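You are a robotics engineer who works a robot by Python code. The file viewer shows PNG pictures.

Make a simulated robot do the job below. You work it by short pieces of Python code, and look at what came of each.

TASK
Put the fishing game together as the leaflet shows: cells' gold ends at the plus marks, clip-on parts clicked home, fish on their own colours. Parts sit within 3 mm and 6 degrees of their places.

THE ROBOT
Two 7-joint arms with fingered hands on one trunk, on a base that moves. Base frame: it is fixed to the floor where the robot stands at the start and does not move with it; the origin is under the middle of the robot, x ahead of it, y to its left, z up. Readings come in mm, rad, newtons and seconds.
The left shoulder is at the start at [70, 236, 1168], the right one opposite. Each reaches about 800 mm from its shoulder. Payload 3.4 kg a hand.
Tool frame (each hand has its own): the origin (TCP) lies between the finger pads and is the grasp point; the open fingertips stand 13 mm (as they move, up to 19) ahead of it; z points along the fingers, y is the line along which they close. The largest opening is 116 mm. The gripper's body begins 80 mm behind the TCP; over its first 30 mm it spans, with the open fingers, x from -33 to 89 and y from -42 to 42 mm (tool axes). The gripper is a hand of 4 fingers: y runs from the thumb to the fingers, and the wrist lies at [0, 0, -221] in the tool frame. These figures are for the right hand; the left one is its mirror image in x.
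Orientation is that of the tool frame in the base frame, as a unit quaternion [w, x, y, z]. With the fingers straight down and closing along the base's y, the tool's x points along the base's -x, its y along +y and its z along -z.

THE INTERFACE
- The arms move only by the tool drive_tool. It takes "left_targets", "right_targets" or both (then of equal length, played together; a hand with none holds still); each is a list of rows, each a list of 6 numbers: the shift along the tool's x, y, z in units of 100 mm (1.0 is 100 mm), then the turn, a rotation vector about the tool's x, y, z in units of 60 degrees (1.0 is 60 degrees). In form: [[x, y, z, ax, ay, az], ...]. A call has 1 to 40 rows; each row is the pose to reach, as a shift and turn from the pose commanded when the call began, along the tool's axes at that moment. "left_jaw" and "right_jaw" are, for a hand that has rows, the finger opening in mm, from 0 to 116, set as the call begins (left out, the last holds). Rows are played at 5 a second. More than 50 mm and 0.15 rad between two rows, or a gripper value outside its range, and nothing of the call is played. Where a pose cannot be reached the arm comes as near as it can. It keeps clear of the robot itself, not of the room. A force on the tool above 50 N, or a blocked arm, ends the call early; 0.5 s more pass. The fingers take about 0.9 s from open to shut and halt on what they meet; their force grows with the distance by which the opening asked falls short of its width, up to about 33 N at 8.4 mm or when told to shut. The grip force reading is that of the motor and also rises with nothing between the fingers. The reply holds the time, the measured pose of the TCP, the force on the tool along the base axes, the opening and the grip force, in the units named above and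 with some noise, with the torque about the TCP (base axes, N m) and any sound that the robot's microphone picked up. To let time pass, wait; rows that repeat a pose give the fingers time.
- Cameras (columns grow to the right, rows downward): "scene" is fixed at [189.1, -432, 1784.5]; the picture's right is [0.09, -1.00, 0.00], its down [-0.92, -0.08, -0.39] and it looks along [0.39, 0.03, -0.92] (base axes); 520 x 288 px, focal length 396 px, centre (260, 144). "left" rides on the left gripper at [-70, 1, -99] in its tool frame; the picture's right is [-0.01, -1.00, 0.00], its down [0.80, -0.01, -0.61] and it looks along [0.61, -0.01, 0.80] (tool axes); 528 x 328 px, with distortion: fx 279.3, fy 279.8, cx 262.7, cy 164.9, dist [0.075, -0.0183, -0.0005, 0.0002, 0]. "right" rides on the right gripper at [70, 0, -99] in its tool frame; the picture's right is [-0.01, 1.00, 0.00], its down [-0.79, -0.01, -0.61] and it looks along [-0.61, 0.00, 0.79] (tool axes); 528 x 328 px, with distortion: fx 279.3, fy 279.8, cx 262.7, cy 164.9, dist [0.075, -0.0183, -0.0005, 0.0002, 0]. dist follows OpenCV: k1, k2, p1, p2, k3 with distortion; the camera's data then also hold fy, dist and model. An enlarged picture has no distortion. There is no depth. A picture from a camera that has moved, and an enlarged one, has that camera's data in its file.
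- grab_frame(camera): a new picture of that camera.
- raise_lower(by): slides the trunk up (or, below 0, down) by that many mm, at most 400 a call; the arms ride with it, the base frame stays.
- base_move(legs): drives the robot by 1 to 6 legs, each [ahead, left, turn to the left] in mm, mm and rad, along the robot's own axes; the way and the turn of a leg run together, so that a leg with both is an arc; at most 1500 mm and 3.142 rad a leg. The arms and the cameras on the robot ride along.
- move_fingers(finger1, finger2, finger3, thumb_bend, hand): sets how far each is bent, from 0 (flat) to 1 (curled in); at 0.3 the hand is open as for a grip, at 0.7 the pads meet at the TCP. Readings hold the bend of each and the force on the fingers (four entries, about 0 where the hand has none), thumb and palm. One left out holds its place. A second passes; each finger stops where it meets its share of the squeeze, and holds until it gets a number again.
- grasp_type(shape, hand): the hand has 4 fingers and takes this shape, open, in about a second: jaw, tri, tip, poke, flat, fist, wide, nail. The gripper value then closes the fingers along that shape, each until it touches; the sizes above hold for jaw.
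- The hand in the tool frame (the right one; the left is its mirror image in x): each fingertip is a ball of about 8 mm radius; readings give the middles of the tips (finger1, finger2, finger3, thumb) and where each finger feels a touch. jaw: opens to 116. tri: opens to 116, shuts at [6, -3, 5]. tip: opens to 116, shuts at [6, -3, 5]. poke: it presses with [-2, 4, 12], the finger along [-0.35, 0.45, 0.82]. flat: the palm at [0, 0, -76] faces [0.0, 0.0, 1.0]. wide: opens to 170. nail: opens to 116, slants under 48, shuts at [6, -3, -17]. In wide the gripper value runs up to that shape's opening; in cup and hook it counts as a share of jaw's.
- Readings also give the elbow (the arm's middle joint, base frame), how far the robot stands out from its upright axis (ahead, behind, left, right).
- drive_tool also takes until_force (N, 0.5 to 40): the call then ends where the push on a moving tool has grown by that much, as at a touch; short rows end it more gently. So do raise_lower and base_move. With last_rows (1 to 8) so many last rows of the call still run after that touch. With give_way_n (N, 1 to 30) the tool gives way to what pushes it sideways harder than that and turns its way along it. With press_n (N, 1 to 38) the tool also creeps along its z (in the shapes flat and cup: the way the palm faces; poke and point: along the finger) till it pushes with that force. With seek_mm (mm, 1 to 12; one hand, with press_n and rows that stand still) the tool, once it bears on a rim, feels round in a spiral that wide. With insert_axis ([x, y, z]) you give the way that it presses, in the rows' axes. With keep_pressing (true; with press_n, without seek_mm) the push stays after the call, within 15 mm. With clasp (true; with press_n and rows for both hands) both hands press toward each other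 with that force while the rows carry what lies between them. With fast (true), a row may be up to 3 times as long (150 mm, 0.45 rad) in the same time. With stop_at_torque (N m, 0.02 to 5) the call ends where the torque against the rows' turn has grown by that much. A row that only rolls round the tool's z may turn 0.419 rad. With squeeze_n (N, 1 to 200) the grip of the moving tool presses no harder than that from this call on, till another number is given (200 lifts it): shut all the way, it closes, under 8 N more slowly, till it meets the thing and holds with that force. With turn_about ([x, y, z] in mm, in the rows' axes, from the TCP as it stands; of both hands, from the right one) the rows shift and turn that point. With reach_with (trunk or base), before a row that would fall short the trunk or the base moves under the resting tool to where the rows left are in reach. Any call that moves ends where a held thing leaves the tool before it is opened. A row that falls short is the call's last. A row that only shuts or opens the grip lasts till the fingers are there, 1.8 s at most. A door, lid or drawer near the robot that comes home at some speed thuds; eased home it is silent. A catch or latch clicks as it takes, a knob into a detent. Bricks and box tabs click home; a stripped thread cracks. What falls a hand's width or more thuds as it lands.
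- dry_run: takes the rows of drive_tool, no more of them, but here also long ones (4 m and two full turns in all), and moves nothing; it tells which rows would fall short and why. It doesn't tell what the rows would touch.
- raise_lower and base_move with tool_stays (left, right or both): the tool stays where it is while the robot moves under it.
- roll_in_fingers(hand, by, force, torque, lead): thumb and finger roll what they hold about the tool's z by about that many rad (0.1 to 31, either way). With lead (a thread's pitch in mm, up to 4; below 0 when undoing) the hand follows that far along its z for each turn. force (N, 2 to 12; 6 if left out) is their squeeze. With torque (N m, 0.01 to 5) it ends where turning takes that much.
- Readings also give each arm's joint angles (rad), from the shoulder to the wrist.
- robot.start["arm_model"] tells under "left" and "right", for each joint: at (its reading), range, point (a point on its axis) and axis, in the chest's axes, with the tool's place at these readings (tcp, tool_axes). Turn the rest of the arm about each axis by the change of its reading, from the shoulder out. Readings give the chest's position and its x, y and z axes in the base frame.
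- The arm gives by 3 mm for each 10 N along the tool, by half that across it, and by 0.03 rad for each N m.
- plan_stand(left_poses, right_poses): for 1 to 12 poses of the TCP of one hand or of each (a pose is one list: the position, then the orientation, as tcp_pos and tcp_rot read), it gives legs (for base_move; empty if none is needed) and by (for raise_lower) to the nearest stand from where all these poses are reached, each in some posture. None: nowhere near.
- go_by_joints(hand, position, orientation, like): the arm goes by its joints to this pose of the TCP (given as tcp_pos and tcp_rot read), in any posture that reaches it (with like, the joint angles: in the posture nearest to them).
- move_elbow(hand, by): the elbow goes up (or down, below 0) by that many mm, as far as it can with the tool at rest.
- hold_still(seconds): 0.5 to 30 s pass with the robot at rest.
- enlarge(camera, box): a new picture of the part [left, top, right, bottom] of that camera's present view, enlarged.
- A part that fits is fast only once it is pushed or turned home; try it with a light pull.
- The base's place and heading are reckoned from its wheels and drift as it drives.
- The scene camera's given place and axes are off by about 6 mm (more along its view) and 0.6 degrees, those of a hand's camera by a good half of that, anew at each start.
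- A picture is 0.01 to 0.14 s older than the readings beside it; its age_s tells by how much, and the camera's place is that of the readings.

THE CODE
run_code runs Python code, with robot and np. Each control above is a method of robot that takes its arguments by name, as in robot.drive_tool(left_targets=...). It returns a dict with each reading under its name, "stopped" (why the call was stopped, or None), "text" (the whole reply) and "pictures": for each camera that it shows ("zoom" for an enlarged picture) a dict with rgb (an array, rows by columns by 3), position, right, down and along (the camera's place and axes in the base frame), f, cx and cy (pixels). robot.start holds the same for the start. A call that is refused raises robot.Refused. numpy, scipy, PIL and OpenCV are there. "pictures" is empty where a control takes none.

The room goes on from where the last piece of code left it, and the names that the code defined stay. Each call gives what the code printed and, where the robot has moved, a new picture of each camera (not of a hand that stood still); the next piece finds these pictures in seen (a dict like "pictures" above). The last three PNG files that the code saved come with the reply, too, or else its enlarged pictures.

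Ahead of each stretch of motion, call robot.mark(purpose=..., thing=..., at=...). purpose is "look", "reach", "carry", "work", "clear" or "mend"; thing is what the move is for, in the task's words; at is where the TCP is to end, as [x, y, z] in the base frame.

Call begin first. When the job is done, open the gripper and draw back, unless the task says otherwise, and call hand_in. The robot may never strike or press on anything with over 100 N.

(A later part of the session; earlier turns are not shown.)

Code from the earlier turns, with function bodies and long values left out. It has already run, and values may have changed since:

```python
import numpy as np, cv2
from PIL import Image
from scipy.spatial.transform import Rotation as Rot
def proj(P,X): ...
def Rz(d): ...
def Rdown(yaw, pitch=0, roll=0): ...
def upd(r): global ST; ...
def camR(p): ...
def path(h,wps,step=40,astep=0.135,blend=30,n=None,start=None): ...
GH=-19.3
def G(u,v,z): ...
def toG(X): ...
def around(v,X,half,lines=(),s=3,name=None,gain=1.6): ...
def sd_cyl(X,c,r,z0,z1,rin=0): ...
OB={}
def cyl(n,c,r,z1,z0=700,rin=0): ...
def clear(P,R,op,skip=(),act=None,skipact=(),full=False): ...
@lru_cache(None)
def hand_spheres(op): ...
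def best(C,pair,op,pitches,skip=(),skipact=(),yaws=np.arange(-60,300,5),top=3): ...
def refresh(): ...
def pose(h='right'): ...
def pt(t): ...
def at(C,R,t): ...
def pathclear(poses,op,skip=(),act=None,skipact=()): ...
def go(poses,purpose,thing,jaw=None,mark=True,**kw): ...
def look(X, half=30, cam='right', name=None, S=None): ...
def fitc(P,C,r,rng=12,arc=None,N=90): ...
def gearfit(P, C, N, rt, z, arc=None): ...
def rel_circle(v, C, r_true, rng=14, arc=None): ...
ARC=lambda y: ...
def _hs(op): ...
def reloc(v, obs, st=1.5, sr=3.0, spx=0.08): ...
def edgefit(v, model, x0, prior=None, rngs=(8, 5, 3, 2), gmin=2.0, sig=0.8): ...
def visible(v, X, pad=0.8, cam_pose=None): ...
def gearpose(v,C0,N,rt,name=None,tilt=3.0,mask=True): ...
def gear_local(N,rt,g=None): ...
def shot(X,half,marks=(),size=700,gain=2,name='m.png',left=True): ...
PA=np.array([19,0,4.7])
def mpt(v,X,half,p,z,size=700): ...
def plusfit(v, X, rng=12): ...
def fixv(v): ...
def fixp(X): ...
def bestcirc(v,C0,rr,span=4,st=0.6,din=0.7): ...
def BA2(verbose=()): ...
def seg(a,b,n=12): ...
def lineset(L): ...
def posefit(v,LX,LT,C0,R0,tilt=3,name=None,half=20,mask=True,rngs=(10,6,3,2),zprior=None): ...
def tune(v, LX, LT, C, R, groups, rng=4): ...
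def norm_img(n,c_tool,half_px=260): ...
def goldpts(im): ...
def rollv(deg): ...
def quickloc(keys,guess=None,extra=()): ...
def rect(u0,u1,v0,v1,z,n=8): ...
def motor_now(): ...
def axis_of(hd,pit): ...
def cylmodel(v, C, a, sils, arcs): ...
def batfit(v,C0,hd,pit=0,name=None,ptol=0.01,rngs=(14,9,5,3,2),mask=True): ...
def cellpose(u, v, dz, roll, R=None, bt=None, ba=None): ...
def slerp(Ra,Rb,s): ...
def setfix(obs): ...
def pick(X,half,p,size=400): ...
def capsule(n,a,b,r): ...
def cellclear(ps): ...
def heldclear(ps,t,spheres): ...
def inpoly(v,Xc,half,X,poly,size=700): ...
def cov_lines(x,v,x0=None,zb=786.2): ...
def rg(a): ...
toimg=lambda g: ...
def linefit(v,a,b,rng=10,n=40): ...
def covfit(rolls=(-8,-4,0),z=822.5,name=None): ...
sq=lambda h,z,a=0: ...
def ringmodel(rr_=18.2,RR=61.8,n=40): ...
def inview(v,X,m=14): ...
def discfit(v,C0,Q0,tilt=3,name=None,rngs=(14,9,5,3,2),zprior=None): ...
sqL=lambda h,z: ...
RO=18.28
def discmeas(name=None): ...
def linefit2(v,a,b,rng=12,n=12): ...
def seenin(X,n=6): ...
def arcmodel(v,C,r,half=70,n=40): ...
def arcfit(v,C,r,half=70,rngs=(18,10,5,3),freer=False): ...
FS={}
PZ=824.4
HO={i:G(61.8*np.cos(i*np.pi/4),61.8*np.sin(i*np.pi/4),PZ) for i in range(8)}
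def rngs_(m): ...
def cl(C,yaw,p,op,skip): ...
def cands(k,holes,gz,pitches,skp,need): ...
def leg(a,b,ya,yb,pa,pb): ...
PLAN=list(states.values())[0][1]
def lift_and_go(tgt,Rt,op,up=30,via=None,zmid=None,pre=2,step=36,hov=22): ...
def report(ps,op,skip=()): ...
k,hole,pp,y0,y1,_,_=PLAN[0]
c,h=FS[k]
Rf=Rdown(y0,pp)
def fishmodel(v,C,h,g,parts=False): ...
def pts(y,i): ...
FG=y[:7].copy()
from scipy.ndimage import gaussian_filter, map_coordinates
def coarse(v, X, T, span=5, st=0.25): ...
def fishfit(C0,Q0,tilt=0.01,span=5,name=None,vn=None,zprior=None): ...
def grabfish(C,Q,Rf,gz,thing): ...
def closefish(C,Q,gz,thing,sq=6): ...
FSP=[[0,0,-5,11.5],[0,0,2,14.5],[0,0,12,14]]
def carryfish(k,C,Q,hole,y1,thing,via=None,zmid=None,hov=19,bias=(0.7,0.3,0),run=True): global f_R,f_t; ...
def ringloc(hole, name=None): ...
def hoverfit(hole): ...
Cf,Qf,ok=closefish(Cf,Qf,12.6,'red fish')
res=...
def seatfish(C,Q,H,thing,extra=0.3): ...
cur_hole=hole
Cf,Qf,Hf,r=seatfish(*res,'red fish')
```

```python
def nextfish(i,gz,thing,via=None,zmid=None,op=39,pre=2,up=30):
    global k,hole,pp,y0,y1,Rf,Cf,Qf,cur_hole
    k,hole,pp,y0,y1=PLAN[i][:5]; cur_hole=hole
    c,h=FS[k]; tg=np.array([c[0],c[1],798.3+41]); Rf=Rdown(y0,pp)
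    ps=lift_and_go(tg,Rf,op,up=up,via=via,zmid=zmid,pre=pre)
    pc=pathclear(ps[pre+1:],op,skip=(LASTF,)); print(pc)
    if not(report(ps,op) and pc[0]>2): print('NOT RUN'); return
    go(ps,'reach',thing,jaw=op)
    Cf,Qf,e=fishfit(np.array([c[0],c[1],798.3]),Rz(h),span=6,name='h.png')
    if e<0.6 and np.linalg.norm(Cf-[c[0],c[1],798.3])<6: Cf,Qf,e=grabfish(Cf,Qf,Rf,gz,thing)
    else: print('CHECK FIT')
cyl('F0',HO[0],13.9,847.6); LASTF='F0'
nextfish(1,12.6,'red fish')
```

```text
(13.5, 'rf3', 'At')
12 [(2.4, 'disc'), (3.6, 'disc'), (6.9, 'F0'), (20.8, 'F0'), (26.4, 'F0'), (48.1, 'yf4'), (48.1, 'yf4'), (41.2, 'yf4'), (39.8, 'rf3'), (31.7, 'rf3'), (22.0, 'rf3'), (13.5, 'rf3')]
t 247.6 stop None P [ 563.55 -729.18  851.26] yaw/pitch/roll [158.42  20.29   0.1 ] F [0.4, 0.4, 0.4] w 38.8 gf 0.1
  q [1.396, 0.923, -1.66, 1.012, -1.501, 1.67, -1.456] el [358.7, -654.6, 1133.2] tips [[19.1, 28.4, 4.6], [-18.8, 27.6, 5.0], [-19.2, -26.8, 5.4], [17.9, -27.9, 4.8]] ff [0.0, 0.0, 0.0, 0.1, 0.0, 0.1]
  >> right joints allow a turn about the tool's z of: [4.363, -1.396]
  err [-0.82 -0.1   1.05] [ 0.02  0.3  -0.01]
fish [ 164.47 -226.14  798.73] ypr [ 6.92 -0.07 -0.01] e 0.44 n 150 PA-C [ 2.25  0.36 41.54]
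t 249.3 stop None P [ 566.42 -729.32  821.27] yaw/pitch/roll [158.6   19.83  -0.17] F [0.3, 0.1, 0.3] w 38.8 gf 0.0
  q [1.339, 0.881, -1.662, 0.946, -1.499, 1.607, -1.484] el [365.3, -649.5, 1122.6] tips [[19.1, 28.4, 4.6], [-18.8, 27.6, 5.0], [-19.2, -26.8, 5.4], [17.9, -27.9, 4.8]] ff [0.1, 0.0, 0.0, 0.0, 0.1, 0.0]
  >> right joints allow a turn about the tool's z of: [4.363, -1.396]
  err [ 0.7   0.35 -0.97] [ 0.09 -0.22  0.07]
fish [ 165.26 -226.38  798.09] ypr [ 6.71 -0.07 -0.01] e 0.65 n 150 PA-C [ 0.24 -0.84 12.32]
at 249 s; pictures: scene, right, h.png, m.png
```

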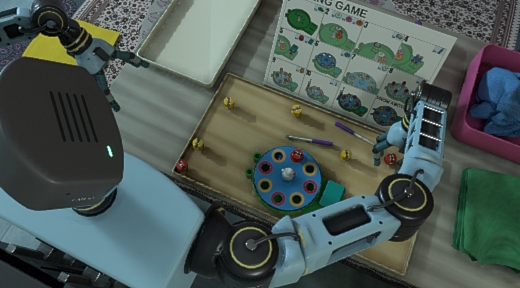

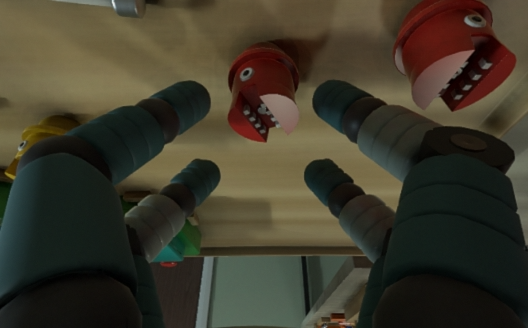

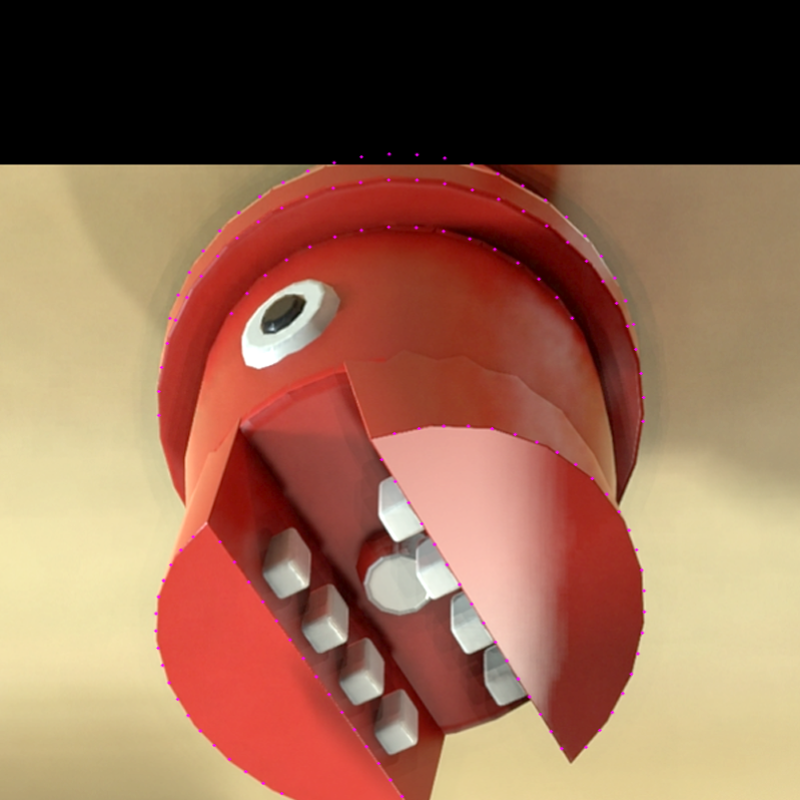

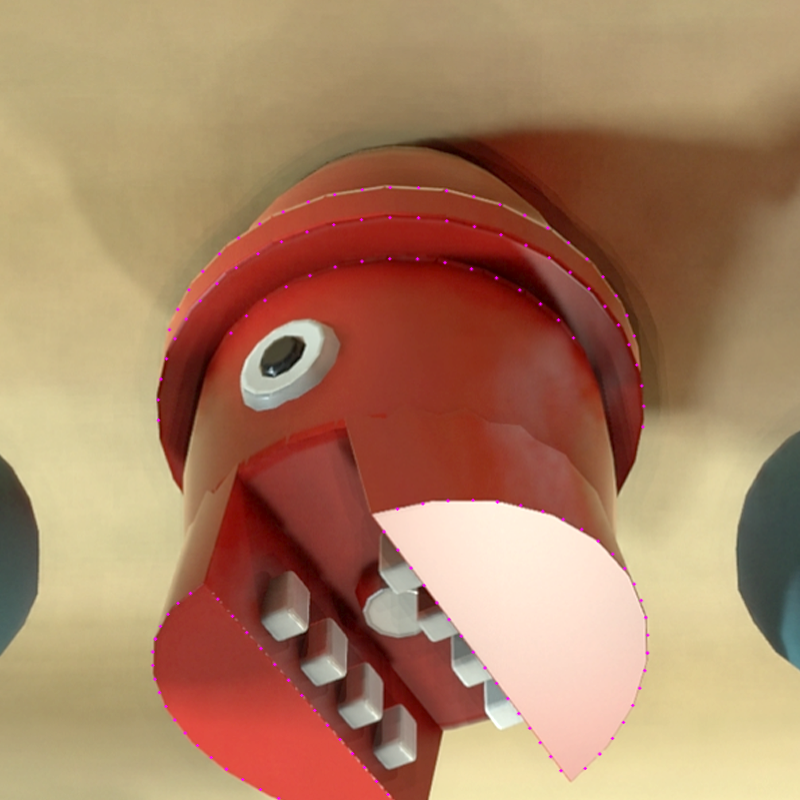

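```python
def closefish(C,Q,gz,thing,sq=6):
    P,R=pose(); d=C+[0,0,gz]-1.0*R[:,1]-pt(PA); d=np.clip(d,-2.5,2.5)*0.9
    r=go([(P+d,R)]*6,'reach',thing,jaw=0,squeeze_n=sq); ff=r['right_finger forces']
    if min(ff[0],ff[4])<2:
        r=upd(robot.hold_still(seconds=0.6)); refresh(); ff=r['right_finger forces']; print('ff',ff)
    C,Q,e=fishfit(C,Q,tilt=4,span=3)
    return C,Q,min(ff[0],ff[4])>2 and Q[2,2]>0.995
def dofish(gz,thing,via=None,zmid=None,seat=True,hov=20):
    global Cf,Qf,res,Hf
    Cf,Qf,ok=closefish(Cf,Qf,gz,thing)
    if not ok: print('GRIP?'); return
    res=carryfish(k,Cf,Qf,hole,y1,thing,via=via,zmid=zmid,hov=hov)
    if res is None: return
    Image.open('m.png').save('h.png'); C,Q,H=res; d=C-H
    if seat and np.linalg.norm(d[:2])<4.5 and 14<d[2]<26 and Q[2,2]>0.995: Cf,Qf,Hf,r=seatfish(*res,thing)
dofish(12.6,'red fish')
```

```text
t 251.7 stop None P [ 566.37 -729.33  821.31] yaw/pitch/roll [158.6   19.8   -0.17] F [0.4, 0.6, -0.4] w 14.1 gf 6.0
  q [1.337, 0.883, -1.662, 0.948, -1.499, 1.607, -1.482] el [365.3, -649.5, 1122.6] tips [[19.5, 17.4, 4.3], [-18.7, 6.0, 4.8], [-19.1, -6.1, 5.3], [18.4, -17.7, 4.3]] ff [4.7, 0.1, 0.0, 0.0, 4.8, 0.0]
  >> right_touch: [[17.9, 12.0, 4.9], -, -, [18.4, -11.8, 3.7]]
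  >> right joints allow a turn about the tool's z of: [4.363, -1.396]
  err [-0.31 -0.07 -0.22] [-0.01 -0.04 -0.  ]
fish [ 165.56 -225.39  798.83] ypr [5.25 0.02 0.07] e 0.4 n 130 PA-C [ 0.54  0.19 11.62]
held [(12.9, 'floor'), (41.3, 'floor'), (48.3, 'floor'), (49.7, 'yf4'), (38.4, 'yf4'), (36.1, 'yf4'), (34.1, 'cover'), (23.9, 'cover'), (18.1, 'disc'), (12.7, 'disc'), (3.5, 'disc')] hand (15.3, 'rf4', 'Af')
11 [(20.5, 'rf4'), (43.0, 'rf4'), (62.5, 'yf4'), (50.0, 'yf4'), (46.7, 'yf4'), (53.4, 'yf4'), (46.1, 'cover'), (39.0, 'disc'), (31.2, 'duckends'), (23.7, 'duckends'), (20.7, 'duckends')]
t 254.6 stop None P [ 470.43 -537.49  867.23] yaw/pitch/roll [-136.19   19.98   -0.07] F [0.6, -0.1, 0.0] w 13.9 gf 5.6
  q [1.426, 1.166, -1.758, 2.262, -1.819, 1.71, -1.557] el [292.9, -672.4, 1147.9] tips [[19.5, 17.4, 4.3], [-18.7, 6.0, 4.8], [-19.1, -6.1, 5.3], [18.4, -17.7, 4.3]] ff [4.6, 0.1, 0.0, 0.0, 4.6, 0.0]
  >> right_touch: [[17.7, 12.2, 3.6], -, -, [18.4, -11.8, 4.1]]
  >> right joints allow a turn about the tool's z of: [4.538, -1.396]
  err [1.72 0.48 0.37] [-0.2   0.14 -0.2 ]
fish [  2.43 -59.99 845.04] ypr [69.06 -0.15  0.18] e 0.37 n 130 PA-C [ 1.15  0.24 11.28]
ring off [ 0.79  0.69 -0.76] -0.03 e 0.26 n 78 peg bottom - hole [1.6  1.15 9.4 ]
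t 257.3 stop None P [ 467.97 -538.97  844.13] yaw/pitch/roll [-134.41   19.86   -0.17] F [0.2, 1.0, 1.4] w 13.3 gf 6.1
  q [1.379, 1.161, -1.791, 2.244, -1.887, 1.66, -1.581] el [294.2, -673.0, 1136.7] tips [[19.5, 17.4, 4.3], [-18.7, 6.0, 4.8], [-19.1, -6.1, 5.3], [17.5, -17.3, 4.3]] ff [4.5, 0.1, 0.0, 0.0, 5.1, 0.0]
  >> right_touch: [[18.3, 11.8, 4.6], -, -, [19.5, -11.4, 4.0]]
  >> right joints allow a turn about the tool's z of: [4.538, -1.396]
  err [-0.86 -0.68 -1.42] [0.29 0.07 0.11]
fish [  0.24 -61.56 822.12] ypr [70.18 -1.48 -0.04] e 0.48 n 130 PA-C [ 1.56  0.29 11.13]
ring off [ 0.42  0.8  -2.39] e 0.24 n 36 collar - hole [-0.18 -0.56  0.11]
at 257 s; pictures: scene, right, h.png, m.png
```

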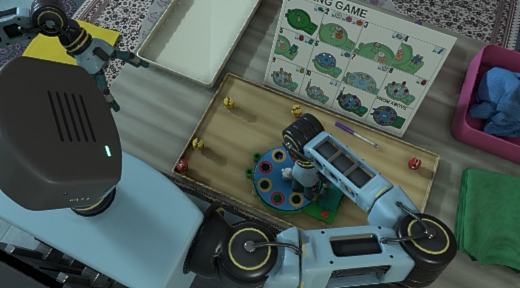

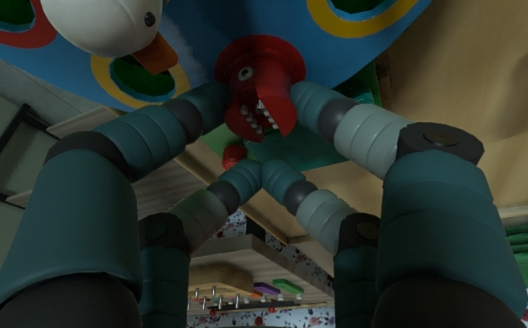

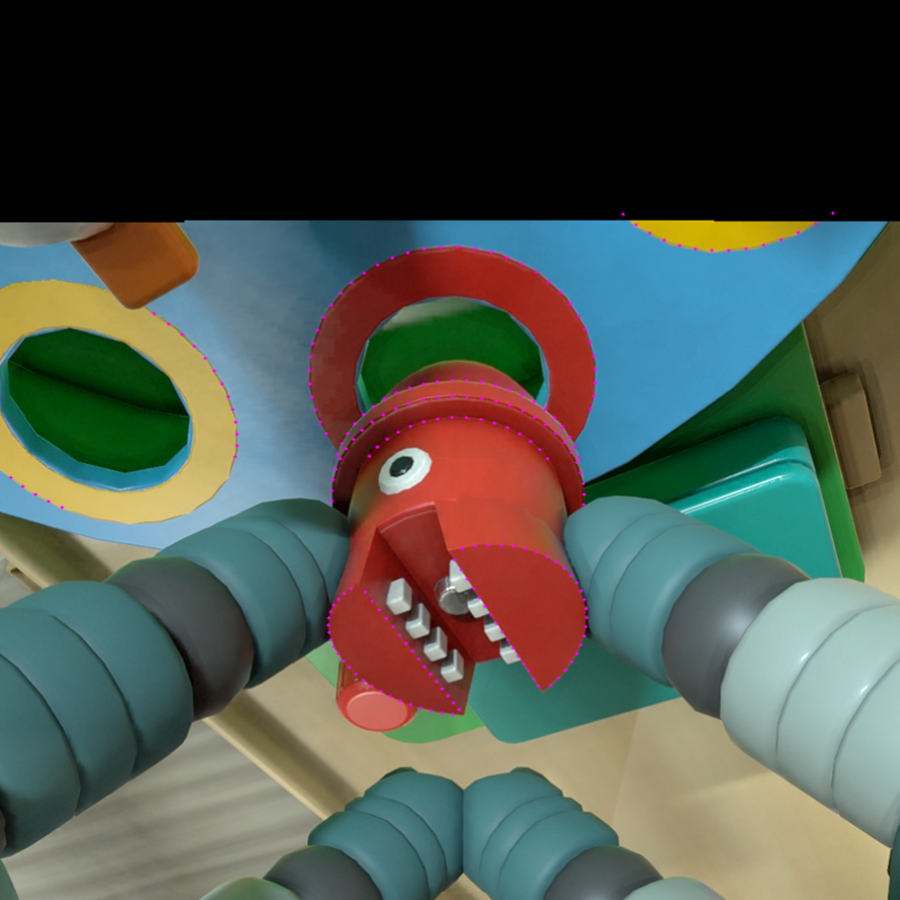

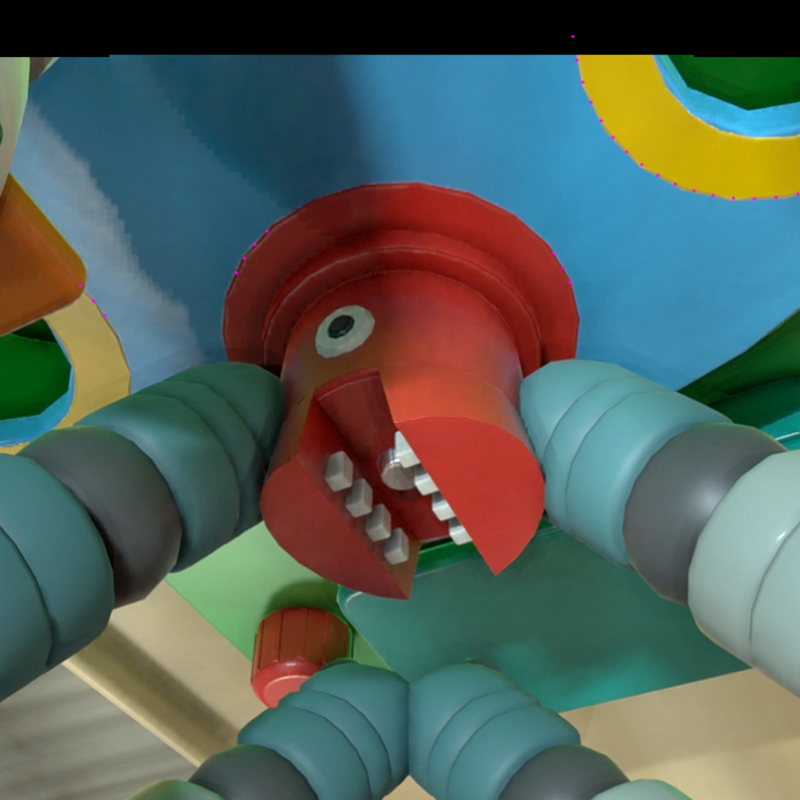

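```python
cyl('F6',HO[6],13.9,847.6); LASTF='F6'
nextfish(2,12.6,'red fish')
```

```text
(13.5, 'rf4', 'At')
13 [(-0.3, 'disc'), (0.9, 'disc'), (6.1, 'F6'), (18.3, 'F6'), (26.5, 'F6'), (46.0, 'cover'), (48.4, 'cover'), (65.7, 'cover'), (61.2, 'rf4'), (38.0, 'rf4'), (31.0, 'rf4'), (22.0, 'rf4'), (13.5, 'rf4')]
t 261.9 stop None P [ 558.05 -807.64  850.88] yaw/pitch/roll [-139.53   20.01    0.05] F [-0.2, 0.0, 0.5] w 38.9 gf 0.0
  q [1.45, 1.011, -1.749, 1.129, -1.789, 1.503, -2.459] el [336.2, -662.7, 1142.9] tips [[18.6, 27.9, 4.5], [-19.8, 26.7, 4.5], [-18.8, -27.1, 5.2], [18.9, -28.4, 4.5]] ff [0.0, 0.1, 0.0, 0.1, 0.0, 0.0]
  >> right joints allow a turn about the tool's z of: [5.411, -0.524]
  err [-1.27  0.81  0.66] [-0.04 -0.02 -0.06]
fish [ 179.49 -287.19  798.12] ypr [152.52  -0.01  -0.01] e 0.36 n 150 PA-C [ 2.64 -3.71 41.84]
t 263.8 stop None P [ 564.07 -809.34  822.59] yaw/pitch/roll [-139.61   20.07    0.01] F [-0.5, -0.6, 0.7] w 38.9 gf 0.0
  q [1.389, 0.948, -1.752, 1.033, -1.78, 1.442, -2.475] el [350.5, -657.3, 1130.9] tips [[18.6, 27.9, 4.5], [-19.8, 26.7, 4.5], [-18.8, -27.1, 5.2], [18.9, -28.4, 4.5]] ff [0.1, 0.0, 0.1, 0.0, 0.1, 0.0]
  >> right joints allow a turn about the tool's z of: [5.411, -0.524]
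  err [ 1.58 -0.57  0.95] [-0.05  0.05 -0.15]
fish [ 179.98 -287.24  797.93] ypr [152.55  -0.01  -0.01] e 0.5 n 150 PA-C [-0.61  1.05 13.73]
at 264 s; pictures: scene, right, h.png, m.png
```

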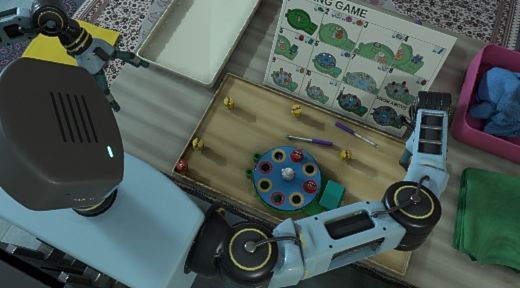

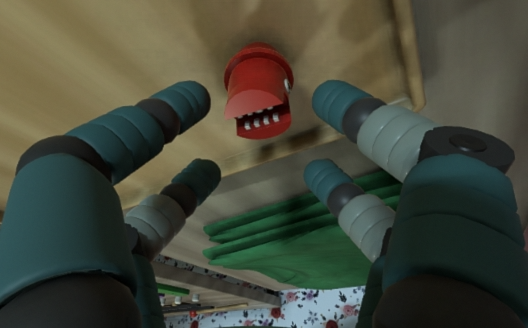

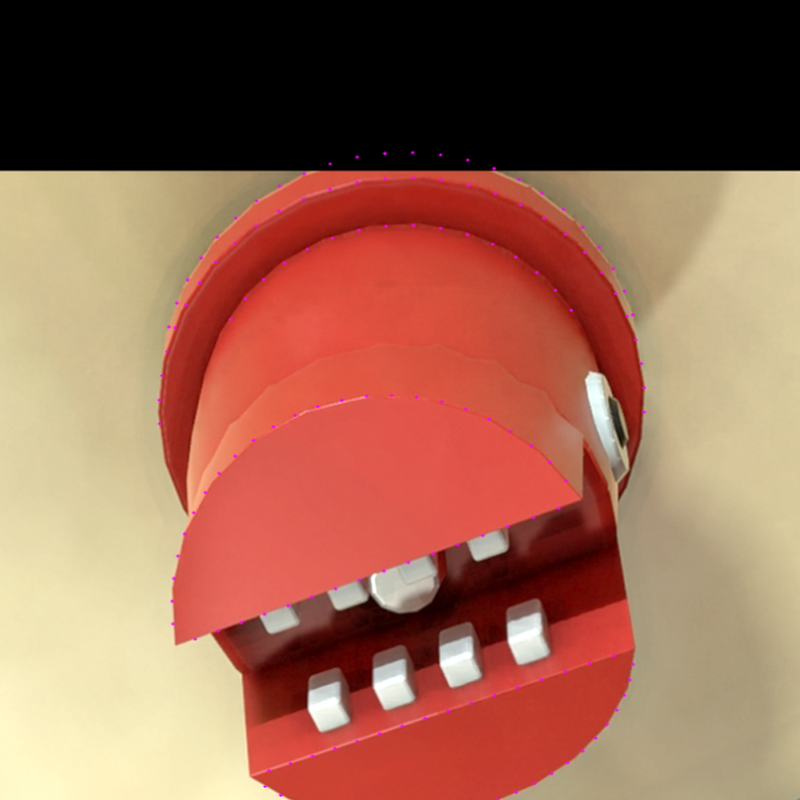

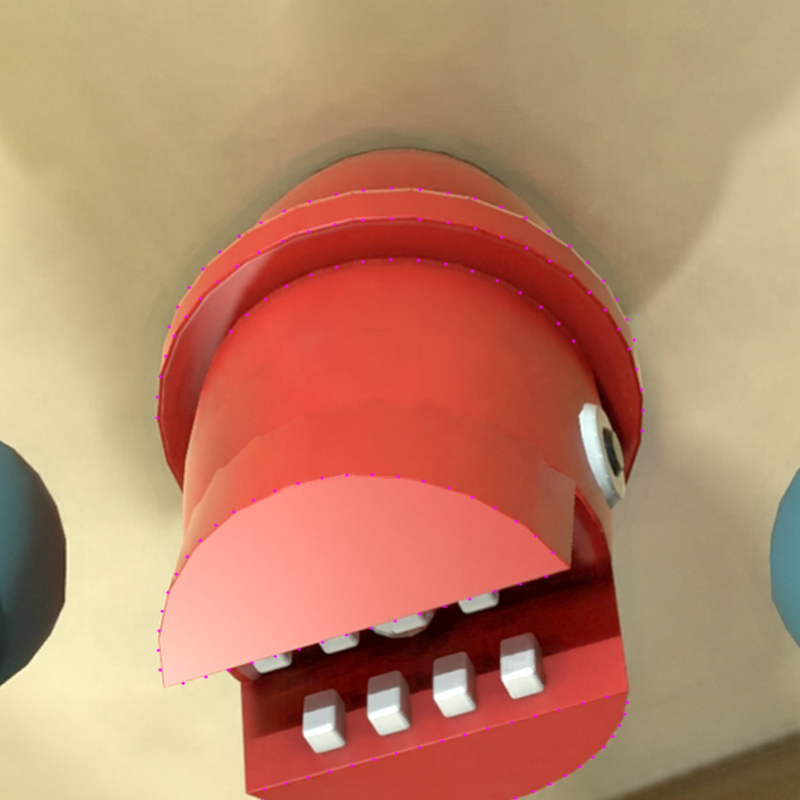

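```python
dofish(12.8,'red fish',via=G(-15,-118,0),zmid=870)
```

```text
t 265.5 stop None P [ 561.95 -808.99  821.45] yaw/pitch/roll [-139.62   19.94   -0.01] F [0.0, -0.3, 0.5] w 11.7 gf 6.2
  q [1.389, 0.955, -1.752, 1.045, -1.782, 1.44, -2.468] el [348.8, -656.6, 1131.1] tips [[19.0, 19.3, 5.0], [-19.2, 7.8, 4.5], [-18.9, -6.2, 5.0], [18.4, -19.4, 5.2]] ff [0.9, 0.0, 0.1, 0.0, 0.9, 0.0]
  >> right_touch: [[18.9, 11.4, 5.2], -, -, [19.1, -12.0, 4.2]]
  >> right joints allow a turn about the tool's z of: [5.411, -0.524]
  err [-0.5  -0.69 -0.3 ] [ 0.1  -0.09 -0.02]
ff [5.8, 0.0, 0.1, 0.0, 5.9, 0.1]
fish [ 178.96 -288.16  797.86] ypr [152.78   0.14  -0.12] e 0.37 n 143 PA-C [-0.55 -0.17 12.61]
held [(11.2, 'floor'), (40.4, 'floor'), (46.8, 'floor'), (49.7, 'floor'), (52.6, 'floor'), (55.5, 'floor'), (45.2, 'cover'), (31.5, 'cover'), (30.2, 'cover'), (32.6, 'cover'), (19.4, 'F6'), (14.7, 'F6'), (26.4, 'disc'), (24.4, 'disc'), (13.0, 'disc'), (3.5, 'disc')] hand (23.0, 'floor', 'At')
16 [(31.0, 'floor'), (60.1, 'floor'), (66.5, 'floor'), (69.4, 'floor'), (72.3, 'floor'), (66.5, 'cover'), (50.3, 'cover'), (47.1, 'cover'), (49.6, 'F6'), (35.9, 'F6'), (28.1, 'F6'), (31.0, 'duckends'), (25.8, 'duckhead'), (31.7, 'duck'), (32.3, 'duckends'), (23.2, 'disc')]
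t 269.8 stop None P [ 427.71 -436.48  867.09] yaw/pitch/roll [138.67  20.07  -0.2 ] F [-0.1, 0.1, 0.0] w 12.3 gf 6.3
  q [1.438, 1.304, -1.796, 2.407, -1.506, 1.395, -0.127] el [253.5, -677.0, 1144.3] tips [[18.7, 17.4, 4.2], [-19.1, 7.3, 4.2], [-18.7, -3.7, 3.9], [18.1, -17.1, 5.4]] ff [5.6, 0.1, 0.1, 0.1, 5.6, 0.0]
  >> right_touch: [[18.1, 12.2, 5.1], -, -, [19.2, -11.9, 4.4]]
  >> right joints allow a turn about the tool's z of: [3.142, -2.793]
  err [-3.49  0.39 -0.87] [ 0.04 -0.09  0.3 ]
fish [-64.21  -0.28 843.4 ] ypr [71.03 -0.09 -0.09] e 0.41 n 138 PA-C [-0.39  0.05 12.76]
ring off [ 0.25  0.1  -1.07] -0.41 e 0.24 n 98 peg bottom - hole [-2.64 -0.36  8.07]
t 272.3 stop None P [ 432.86 -437.29  847.87] yaw/pitch/roll [138.17  20.18  -0.16] F [0.5, 0.7, -0.4] w 11.9 gf 5.6
  q [1.393, 1.272, -1.819, 2.361, -1.553, 1.349, -0.133] el [261.8, -674.5, 1142.7] tips [[18.6, 17.2, 4.1], [-19.1, 7.3, 4.2], [-18.7, -3.7, 3.9], [18.6, -17.1, 3.9]] ff [5.4, 0.0, 0.0, 0.0, 5.5, 0.0]
  >> right_touch: [[19.5, 12.3, 5.9], -, -, [18.6, -12.8, 4.8]]
  >> right joints allow a turn about the tool's z of: [3.142, -2.793]
  err [ 2.42 -0.38  1.14] [ 0.09  0.02 -0.16]
fish [-59.23   0.69 824.21] ypr [70.66 -0.17  0.22] e 0.51 n 138 PA-C [-0.52  0.17 12.69]
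ring off [ 1.06  0.6  -1.36] e 0.24 n 35 collar - hole [1.5  0.09 1.17]
at 272 s; pictures: scene, right, h.png, m.png
```

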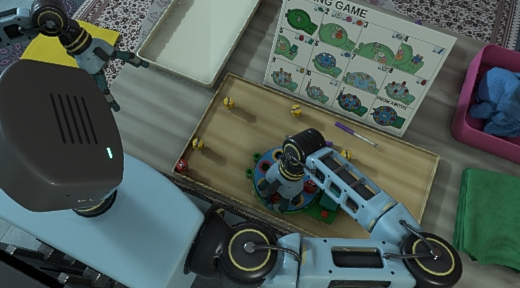

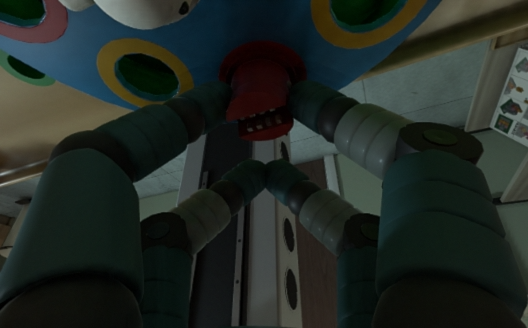

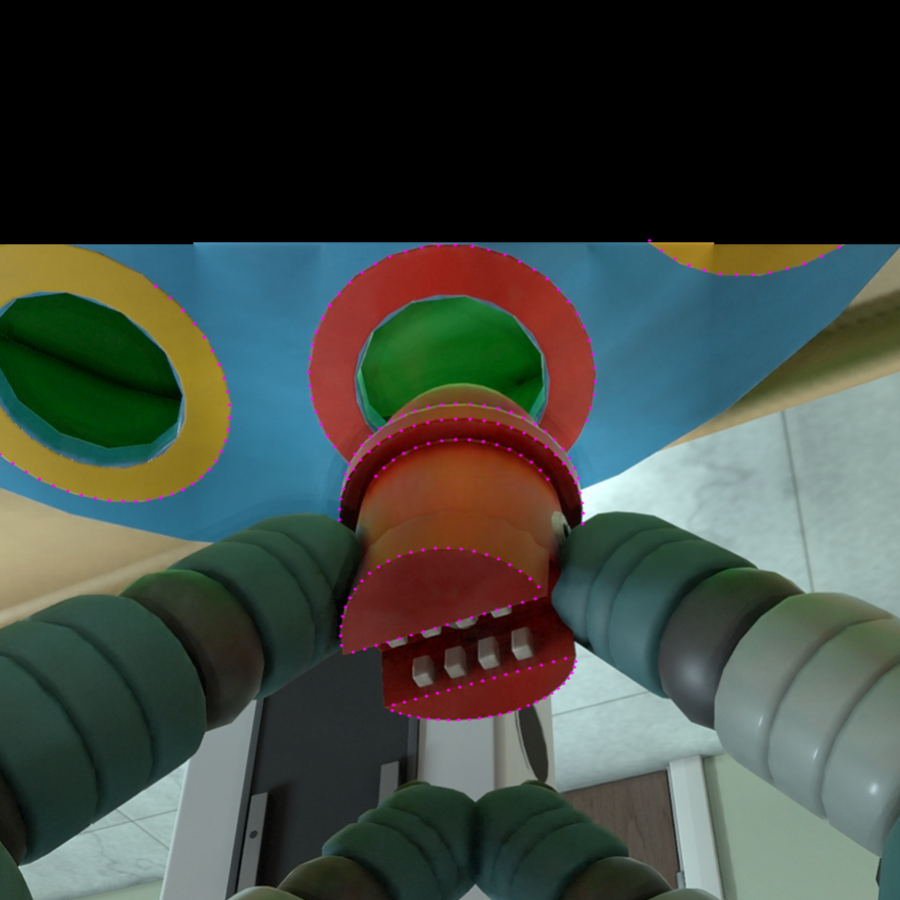

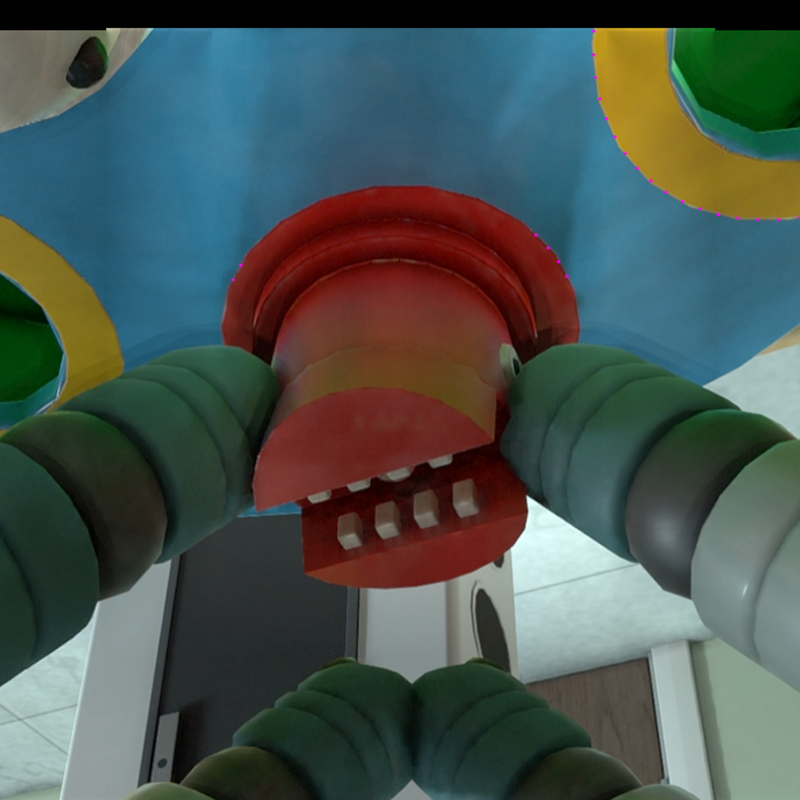

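```python
cyl('F4',HO[4],13.9,847.6); LASTF='F4'
nextfish(3,12.8,'red fish')
```

```text
(13.5, 'rf1', 'At')
13 [(3.4, 'disc'), (4.2, 'F4'), (6.7, 'F4'), (21.8, 'F4'), (27.3, 'F4'), (48.8, 'disc'), (63.2, 'disc'), (73.0, 'rim3'), (52.4, 'rf1'), (42.6, 'rf1'), (34.1, 'rf1'), (22.0, 'rf1'), (13.5, 'rf1')]
t 276.3 stop None P [ 508.22 -169.84  844.95] yaw/pitch/roll [96.37  7.81  0.05] F [0.0, -0.7, 0.5] w 38.8 gf 0.1
  q [1.328, 0.147, -1.765, 2.079, -1.887, 1.358, 1.506] el [497.0, -502.5, 1096.5] tips [[18.3, 27.9, 5.1], [-19.2, 27.7, 5.5], [-19.1, -27.8, 5.2], [19.3, -27.5, 4.6]] ff [0.0, 0.0, 0.0, 0.0, 0.0, 0.1]
  >> right joints allow a turn about the tool's z of: [1.571, -4.538]
  err [-1.01  2.72 -1.65] [-0.2   0.03 -0.07]
fish [-81.33 266.65 798.35] ypr [42.2  -0.06 -0.06] e 0.37 n 150 PA-C [ 1.54  1.33 39.37]
t 278.0 stop None P [ 509.19 -173.59  817.71] yaw/pitch/roll [96.5   7.71 -0.04] F [-0.7, 0.2, 0.4] w 38.8 gf 0.2
  q [1.288, 0.15, -1.819, 2.039, -1.944, 1.312, 1.485] el [492.2, -503.7, 1085.8] tips [[18.3, 27.9, 5.1], [-19.2, 27.7, 5.5], [-19.1, -27.8, 5.2], [19.3, -27.5, 4.6]] ff [0.1, 0.0, 0.0, 0.0, 0.1, 0.0]
  >> right joints allow a turn about the tool's z of: [2.094, -4.538]
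  err [-0.49 -2.34 -0.73] [-0.28 -0.07  0.05]
fish [-81.58 264.72 797.75] ypr [42.32 -0.09 -0.1 ] e 0.38 n 150 PA-C [-0.67 -0.34 12.76]
at 278 s; pictures: scene, right, h.png, m.png
```

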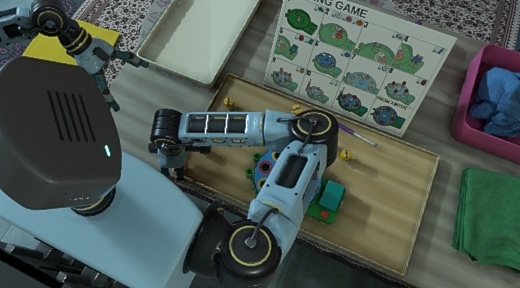

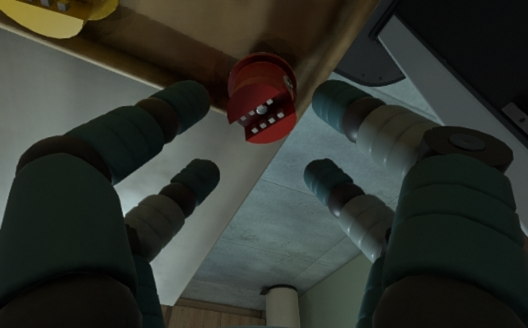

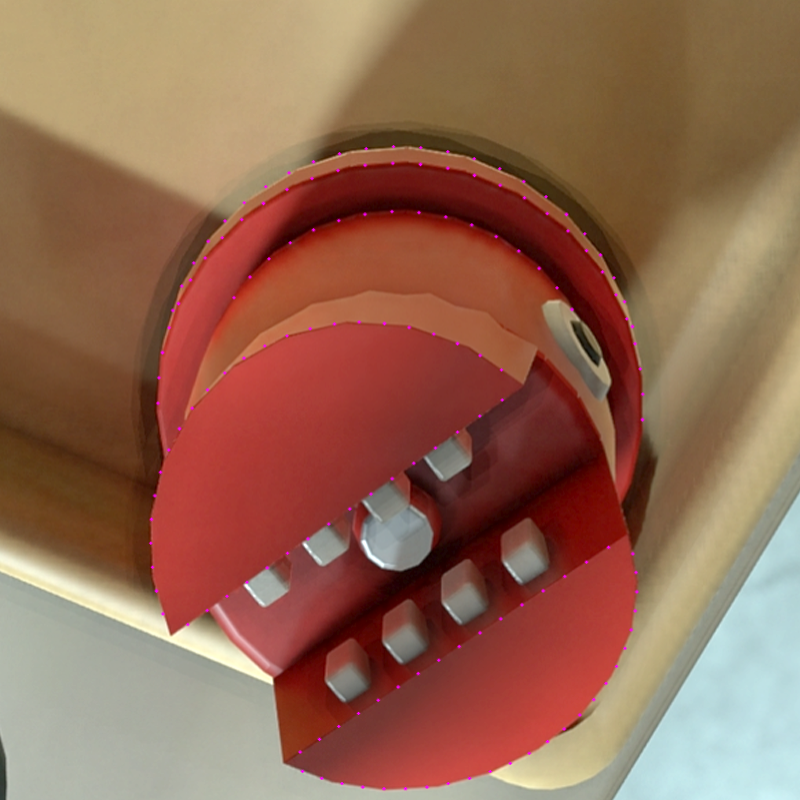

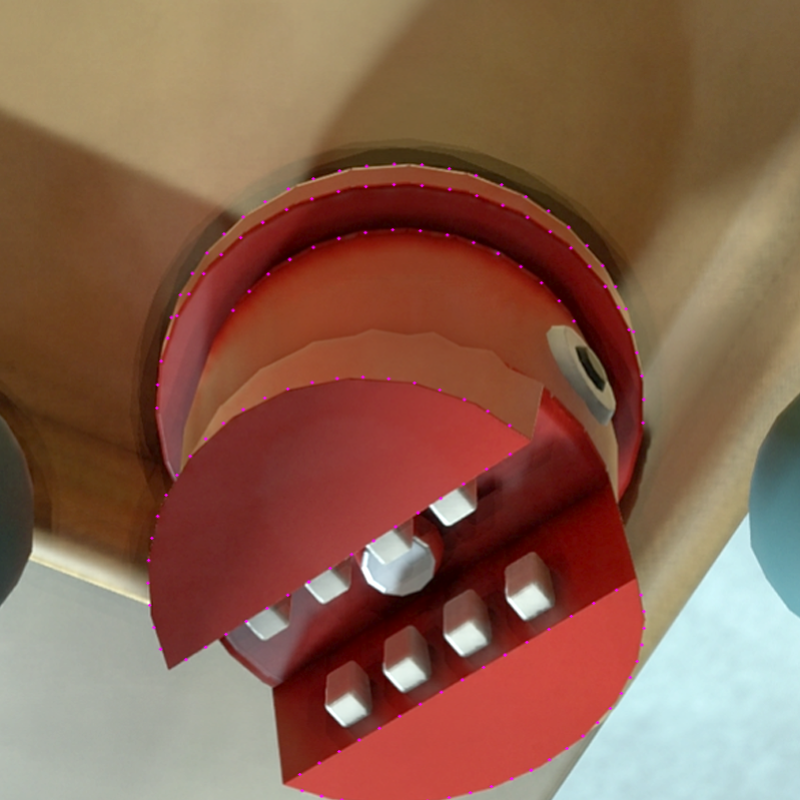

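```python
for op in (20,33,39): print(op,clear(*at(HO[2]+[0,0,12.8],Rdown(y1,pp),PA),op,skip=('disc',),full=True)[:2],clear(*at(HO[2]+[0,0,32.8],Rdown(y1,pp),PA),op,skip=('disc',),full=True)[:2])
dofish(12.8,'red fish')
```

```text
20 [(6.3, 'duckends', 'Af'), (11.2, 'duck', 'Af')] [(12.0, 'duckends', 'Af'), (20.7, 'duck', 'Af')]
33 [(6.9, 'duckends', 'Af'), (10.2, 'duck', 'Af')] [(10.8, 'duckends', 'Af'), (18.1, 'duck', 'At')]
39 [(7.5, 'duckends', 'Af'), (9.9, 'duck', 'Af')] [(10.5, 'duckends', 'Af'), (17.0, 'duck', 'At')]
t 280.1 stop None P [ 509.71 -171.21  817.99] yaw/pitch/roll [96.52  7.69 -0.12] F [-0.2, -0.3, -0.1] w 16.4 gf 5.7
  q [1.288, 0.147, -1.817, 2.033, -1.943, 1.312, 1.484] el [493.4, -504.3, 1083.9] tips [[19.1, 16.0, 4.2], [-18.8, 5.7, 3.3], [-19.5, -6.0, 3.7], [19.0, -19.1, 4.5]] ff [5.1, 0.0, 0.0, 0.0, 5.3, 0.0]
  >> right_touch: [[17.7, 10.7, 5.6], -, -, [17.9, -13.7, 3.7]]
  >> right joints allow a turn about the tool's z of: [2.094, -4.538]
  err [-0.01  1.71  0.24] [-0.01 -0.08  0.01]
fish [-80.02 267.68 798.77] ypr [42.46 -0.24 -0.46] e 0.31 n 134 PA-C [-0.36  1.56 12.01]
held [(9.8, 'rim0'), (38.6, 'rim0'), (40.3, 'yf2'), (50.2, 'yf2'), (58.1, 'floor'), (45.1, 'hold2'), (31.2, 'hold2'), (18.3, 'disc'), (12.4, 'disc'), (3.5, 'disc')] hand (11.0, 'duckends', 'Af')
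10 [(22.8, 'rim3'), (43.4, 'yf2'), (42.4, 'yf2'), (52.1, 'yf2'), (70.0, 'yf2'), (57.1, 'hold2'), (42.3, 'disc'), (38.0, 'disc'), (17.0, 'duckends'), (11.0, 'duckends')]
t 282.6 stop None P [ 512.2  -398.75  865.5 ] yaw/pitch/roll [124.93   8.12   0.07] F [0.3, -0.2, -0.4] w 16.4 gf 5.4
  q [1.449, 0.972, -1.759, 2.297, -1.684, 1.353, 0.368] el [347.6, -659.5, 1140.0] tips [[19.1, 16.0, 4.2], [-18.8, 5.7, 3.3], [-19.5, -6.0, 3.7], [19.0, -19.1, 4.5]] ff [5.2, 0.1, 0.0, 0.0, 5.3, 0.1]
  >> right_touch: [[18.3, 11.2, 5.0], -, -, [18.3, -13.7, 3.6]]
  >> right joints allow a turn about the tool's z of: [2.618, -3.316]
  err [ 1.96 -3.07  1.8 ] [ 0.32 -0.12  0.19]
fish [  3.62  60.1  846.08] ypr [70.83 -0.69 -0.34] e 0.35 n 131 PA-C [-0.48  1.61 12.09]
ring off [ 2.93 -0.31  1.3 ] 1.23 e 0.26 n 43 peg bottom - hole [ 0.77 -1.24  8.38]
t 284.5 stop None P [ 510.59 -395.69  843.47] yaw/pitch/roll [124.37   8.3    0.71] F [0.2, 0.6, 0.2] w 16.4 gf 6.1
  q [1.426, 0.941, -1.813, 2.262, -1.73, 1.309, 0.382] el [350.6, -655.6, 1136.3] tips [[19.1, 16.0, 4.2], [-18.8, 5.7, 3.3], [-19.5, -6.0, 3.7], [19.0, -19.1, 4.5]] ff [5.2, 0.0, 0.1, 0.0, 5.2, 0.0]
  >> right_touch: [[18.1, 11.3, 4.8], -, -, [18.3, -14.4, 4.2]]
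  >> right joints allow a turn about the tool's z of: [2.618, -3.316]
  err [-1.58  1.36 -1.34] [ 0.16  0.24 -0.33]
fish [  0.94  62.   824.05] ypr [70.24  0.63 -0.32] e 0.37 n 131 PA-C [-0.33  1.37 12.03]
ring off [ 0.73 -0.   -1.4 ] e 0.27 n 22 collar - hole [0.2  0.2  1.05]
at 284 s; pictures: scene, right, h.png, m.png
```

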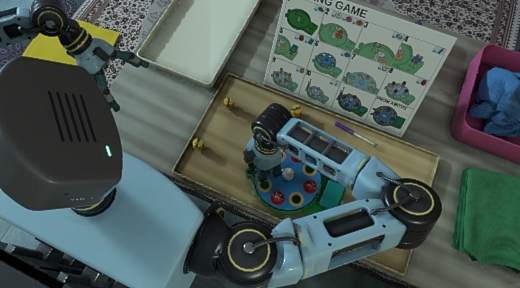

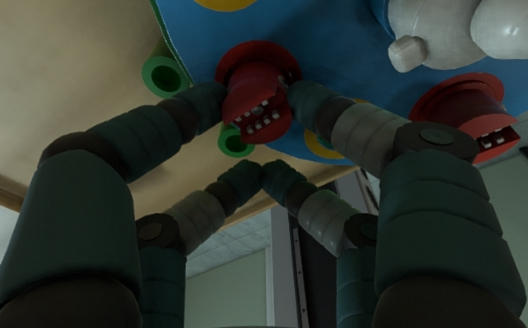

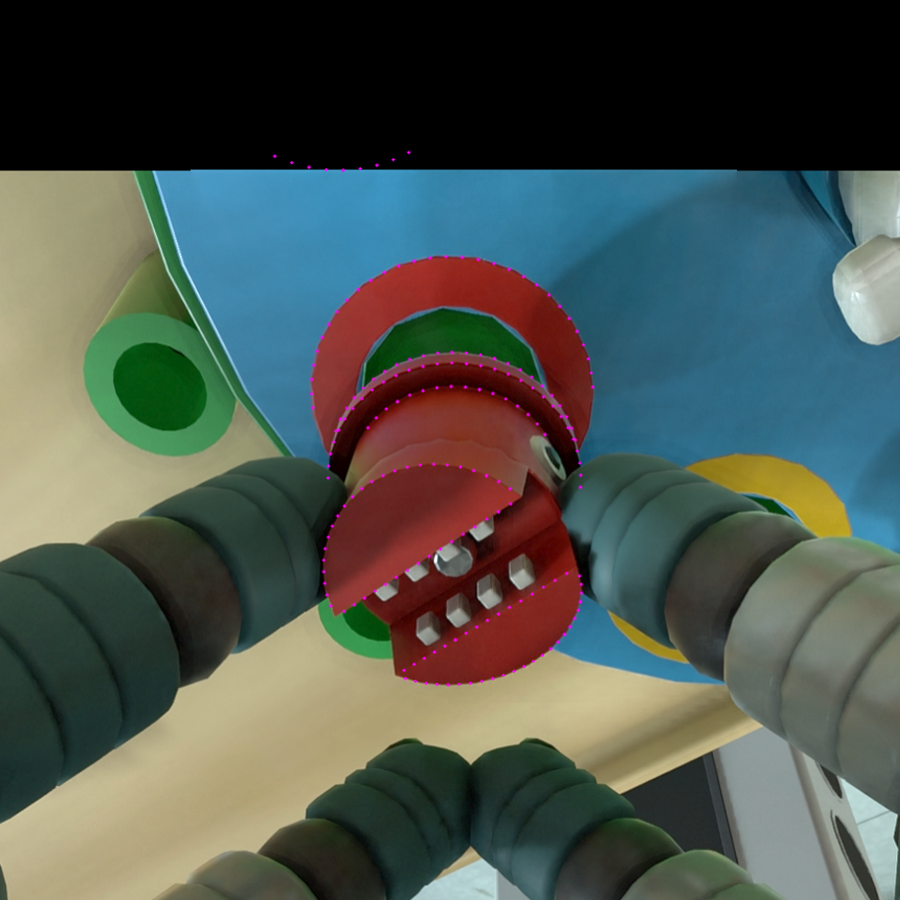

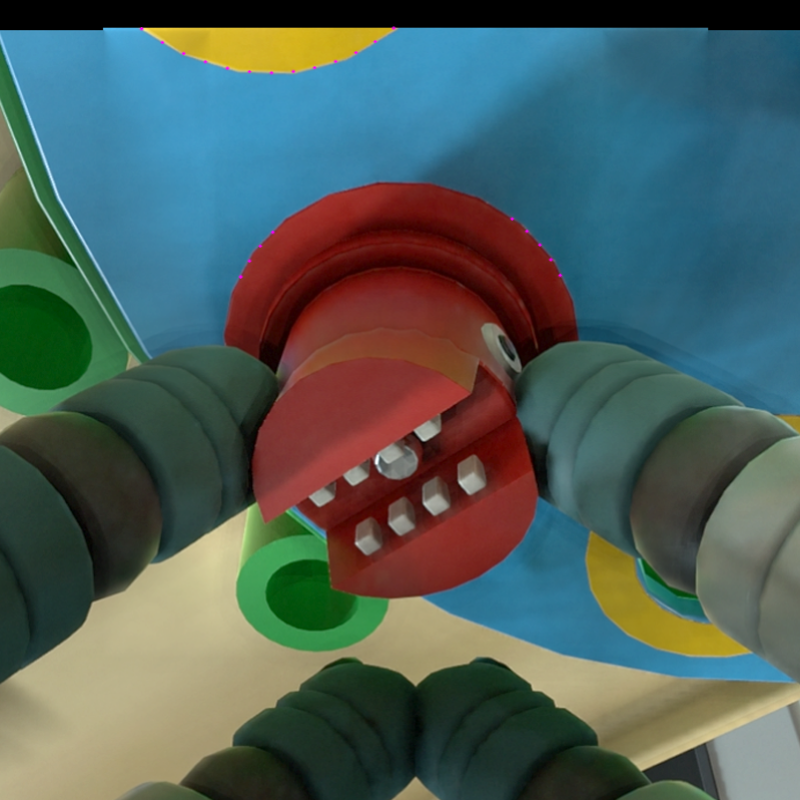

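```python
PZ=823.4
for i in HO: HO[i][2]=PZ
cyl('disc',G(0,0,0),84,PZ)
def fishob(n,c,h,zf):
    s=Rz(h+90)@np.array([1.6,0,0]); c=np.array([c[0],c[1],0])
    OB[n]=lambda X:np.minimum.reduce([sd_cyl(X,c,14.3,700,zf+2.6,0),sd_cyl(X,c+s,11.9,700,zf+22,0),sd_cyl(X,c-s,11.9,700,zf+22,0)])
for i in (0,2,4,6): fishob('F%d'%i,HO[i],GH+90,PZ)
for kk in ('yf1','yf2','yf3','yf4'): fishob(kk,FS[kk][0],FS[kk][1],798.3)
for i in (1,3,5,7):
    for dy,p in ((0,-5),(0,-12),(90,30),(180,25),(180,30),(270,30)):
        print(i,round(GH+45*i+dy)%360,p,[clear(*at(HO[i]+[0,0,gz],Rdown(GH+45*i+dy,p),PA),op,skip=('disc',)) for gz,op in ((13.5,20),(13.5,30),(17,30))])
for kk in ('yf1','yf2','yf3','yf4'):
    D0=(70.7-FS[kk][1]+90)%180-90
    print(kk,round(D0),[(round(yp-D0),p,cl([*FS[kk][0][:2],798.3+16.5],yp-D0,p,38,(kk,'floor'))) for yp in (25.7,115.7,205.7,295.7) for p in (-8,30)])
```

```text
1 26 -5 [(5.5, 'F2', 'At'), (2.8, 'F2', 'At'), (3.8, 'F2', 'At')]
1 26 -12 [(6.6, 'F2', 'At'), (3.8, 'F2', 'At'), (4.5, 'F2', 'At')]
1 116 30 [(1.2, 'F2', 'Bt'), (1.2, 'F2', 'Bt'), (4.3, 'duck', 'Af')]
1 206 25 [(4.8, 'duckends', 'Bt'), (5.5, 'F2', 'At'), (5.6, 'F2', 'At')]
1 206 30 [(6.1, 'duckends', 'Bt'), (5.9, 'F2', 'At'), (5.9, 'F2', 'At')]
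1 296 30 [(-2.2, 'duckends', 'Af'), (-3.9, 'duckends', 'Af'), (-3.1, 'duckends', 'Af')]
3 116 -5 [(5.5, 'F2', 'At'), (2.8, 'F2', 'At'), (3.8, 'F2', 'At')]
3 116 -12 [(6.6, 'F2', 'At'), (3.8, 'F2', 'At'), (4.5, 'F2', 'At')]
3 206 30 [(-2.2, 'duckends', 'Af'), (-3.9, 'duckends', 'Af'), (-3.1, 'duckends', 'Af')]
3 296 25 [(4.8, 'duckends', 'Bt'), (5.5, 'F2', 'At'), (5.6, 'F2', 'At')]
3 296 30 [(6.1, 'duckends', 'Bt'), (5.9, 'F2', 'At'), (5.9, 'F2', 'At')]
3 26 30 [(1.2, 'F2', 'Bt'), (1.2, 'F2', 'Bt'), (4.3, 'duck', 'Af')]
5 206 -5 [(5.5, 'F6', 'At'), (2.8, 'F6', 'At'), (3.8, 'F6', 'At')]
5 206 -12 [(6.6, 'F6', 'At'), (3.8, 'F6', 'At'), (4.5, 'F6', 'At')]
5 296 30 [(1.2, 'F6', 'Bt'), (1.2, 'F6', 'Bt'), (4.3, 'duck', 'Af')]
5 26 25 [(4.8, 'duckends', 'Bt'), (5.5, 'F6', 'At'), (5.6, 'F6', 'At')]
5 26 30 [(6.1, 'duckends', 'Bt'), (5.9, 'F6', 'At'), (5.9, 'F6', 'At')]
5 116 30 [(-2.2, 'duckends', 'Af'), (-3.9, 'duckends', 'Af'), (-3.1, 'duckends', 'Af')]
7 296 -5 [(5.5, 'F6', 'At'), (2.8, 'F6', 'At'), (3.8, 'F6', 'At')]
7 296 -12 [(6.6, 'F6', 'At'), (3.8, 'F6', 'At'), (4.5, 'F6', 'At')]
7 26 30 [(-2.2, 'duckends', 'Af'), (-3.9, 'duckends', 'Af'), (-3.1, 'duckends', 'Af')]
7 116 25 [(4.8, 'duckends', 'Bt'), (5.5, 'F6', 'At'), (5.6, 'F6', 'At')]
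7 116 30 [(6.1, 'duckends', 'Bt'), (5.9, 'F6', 'At'), (5.9, 'F6', 'At')]
7 206 30 [(1.2, 'F6', 'Bt'), (1.2, 'F6', 'Bt'), (4.3, 'duck', 'Af')]
yf1 65 [(-39, -8, 21.8), (-39, 30, 21.7), (51, -8, 5.0), (51, 30, 29.7), (141, -8, 8.6), (141, 30, 21.8), (231, -8, 35.1), (231, 30, 34.4)]
yf2 79 [(-54, -8, 11.6), (-54, 30, 11.3), (36, -8, 10.4), (36, 30, 15.1), (126, -8, 9.0), (126, 30, 11.0), (216, -8, 14.1), (216, 30, 15.6)]
yf3 -46 [(72, -8, 12.2), (72, 30, 15.3), (162, -8, 20.0), (162, 30, -7.3), (252, -8, 11.2), (252, 30, 15.3), (342, -8, 5.0), (342, 30, 29.6)]
yf4 66 [(-40, -8, 17.5), (-40, 30, 17.5), (50, -8, 16.6), (50, 30, 35.2), (140, -8, 17.5), (140, 30, 17.5), (230, -8, 25.4), (230, 30, 32.8)]
at 284 s; pictures: none, as the robot has not moved
```

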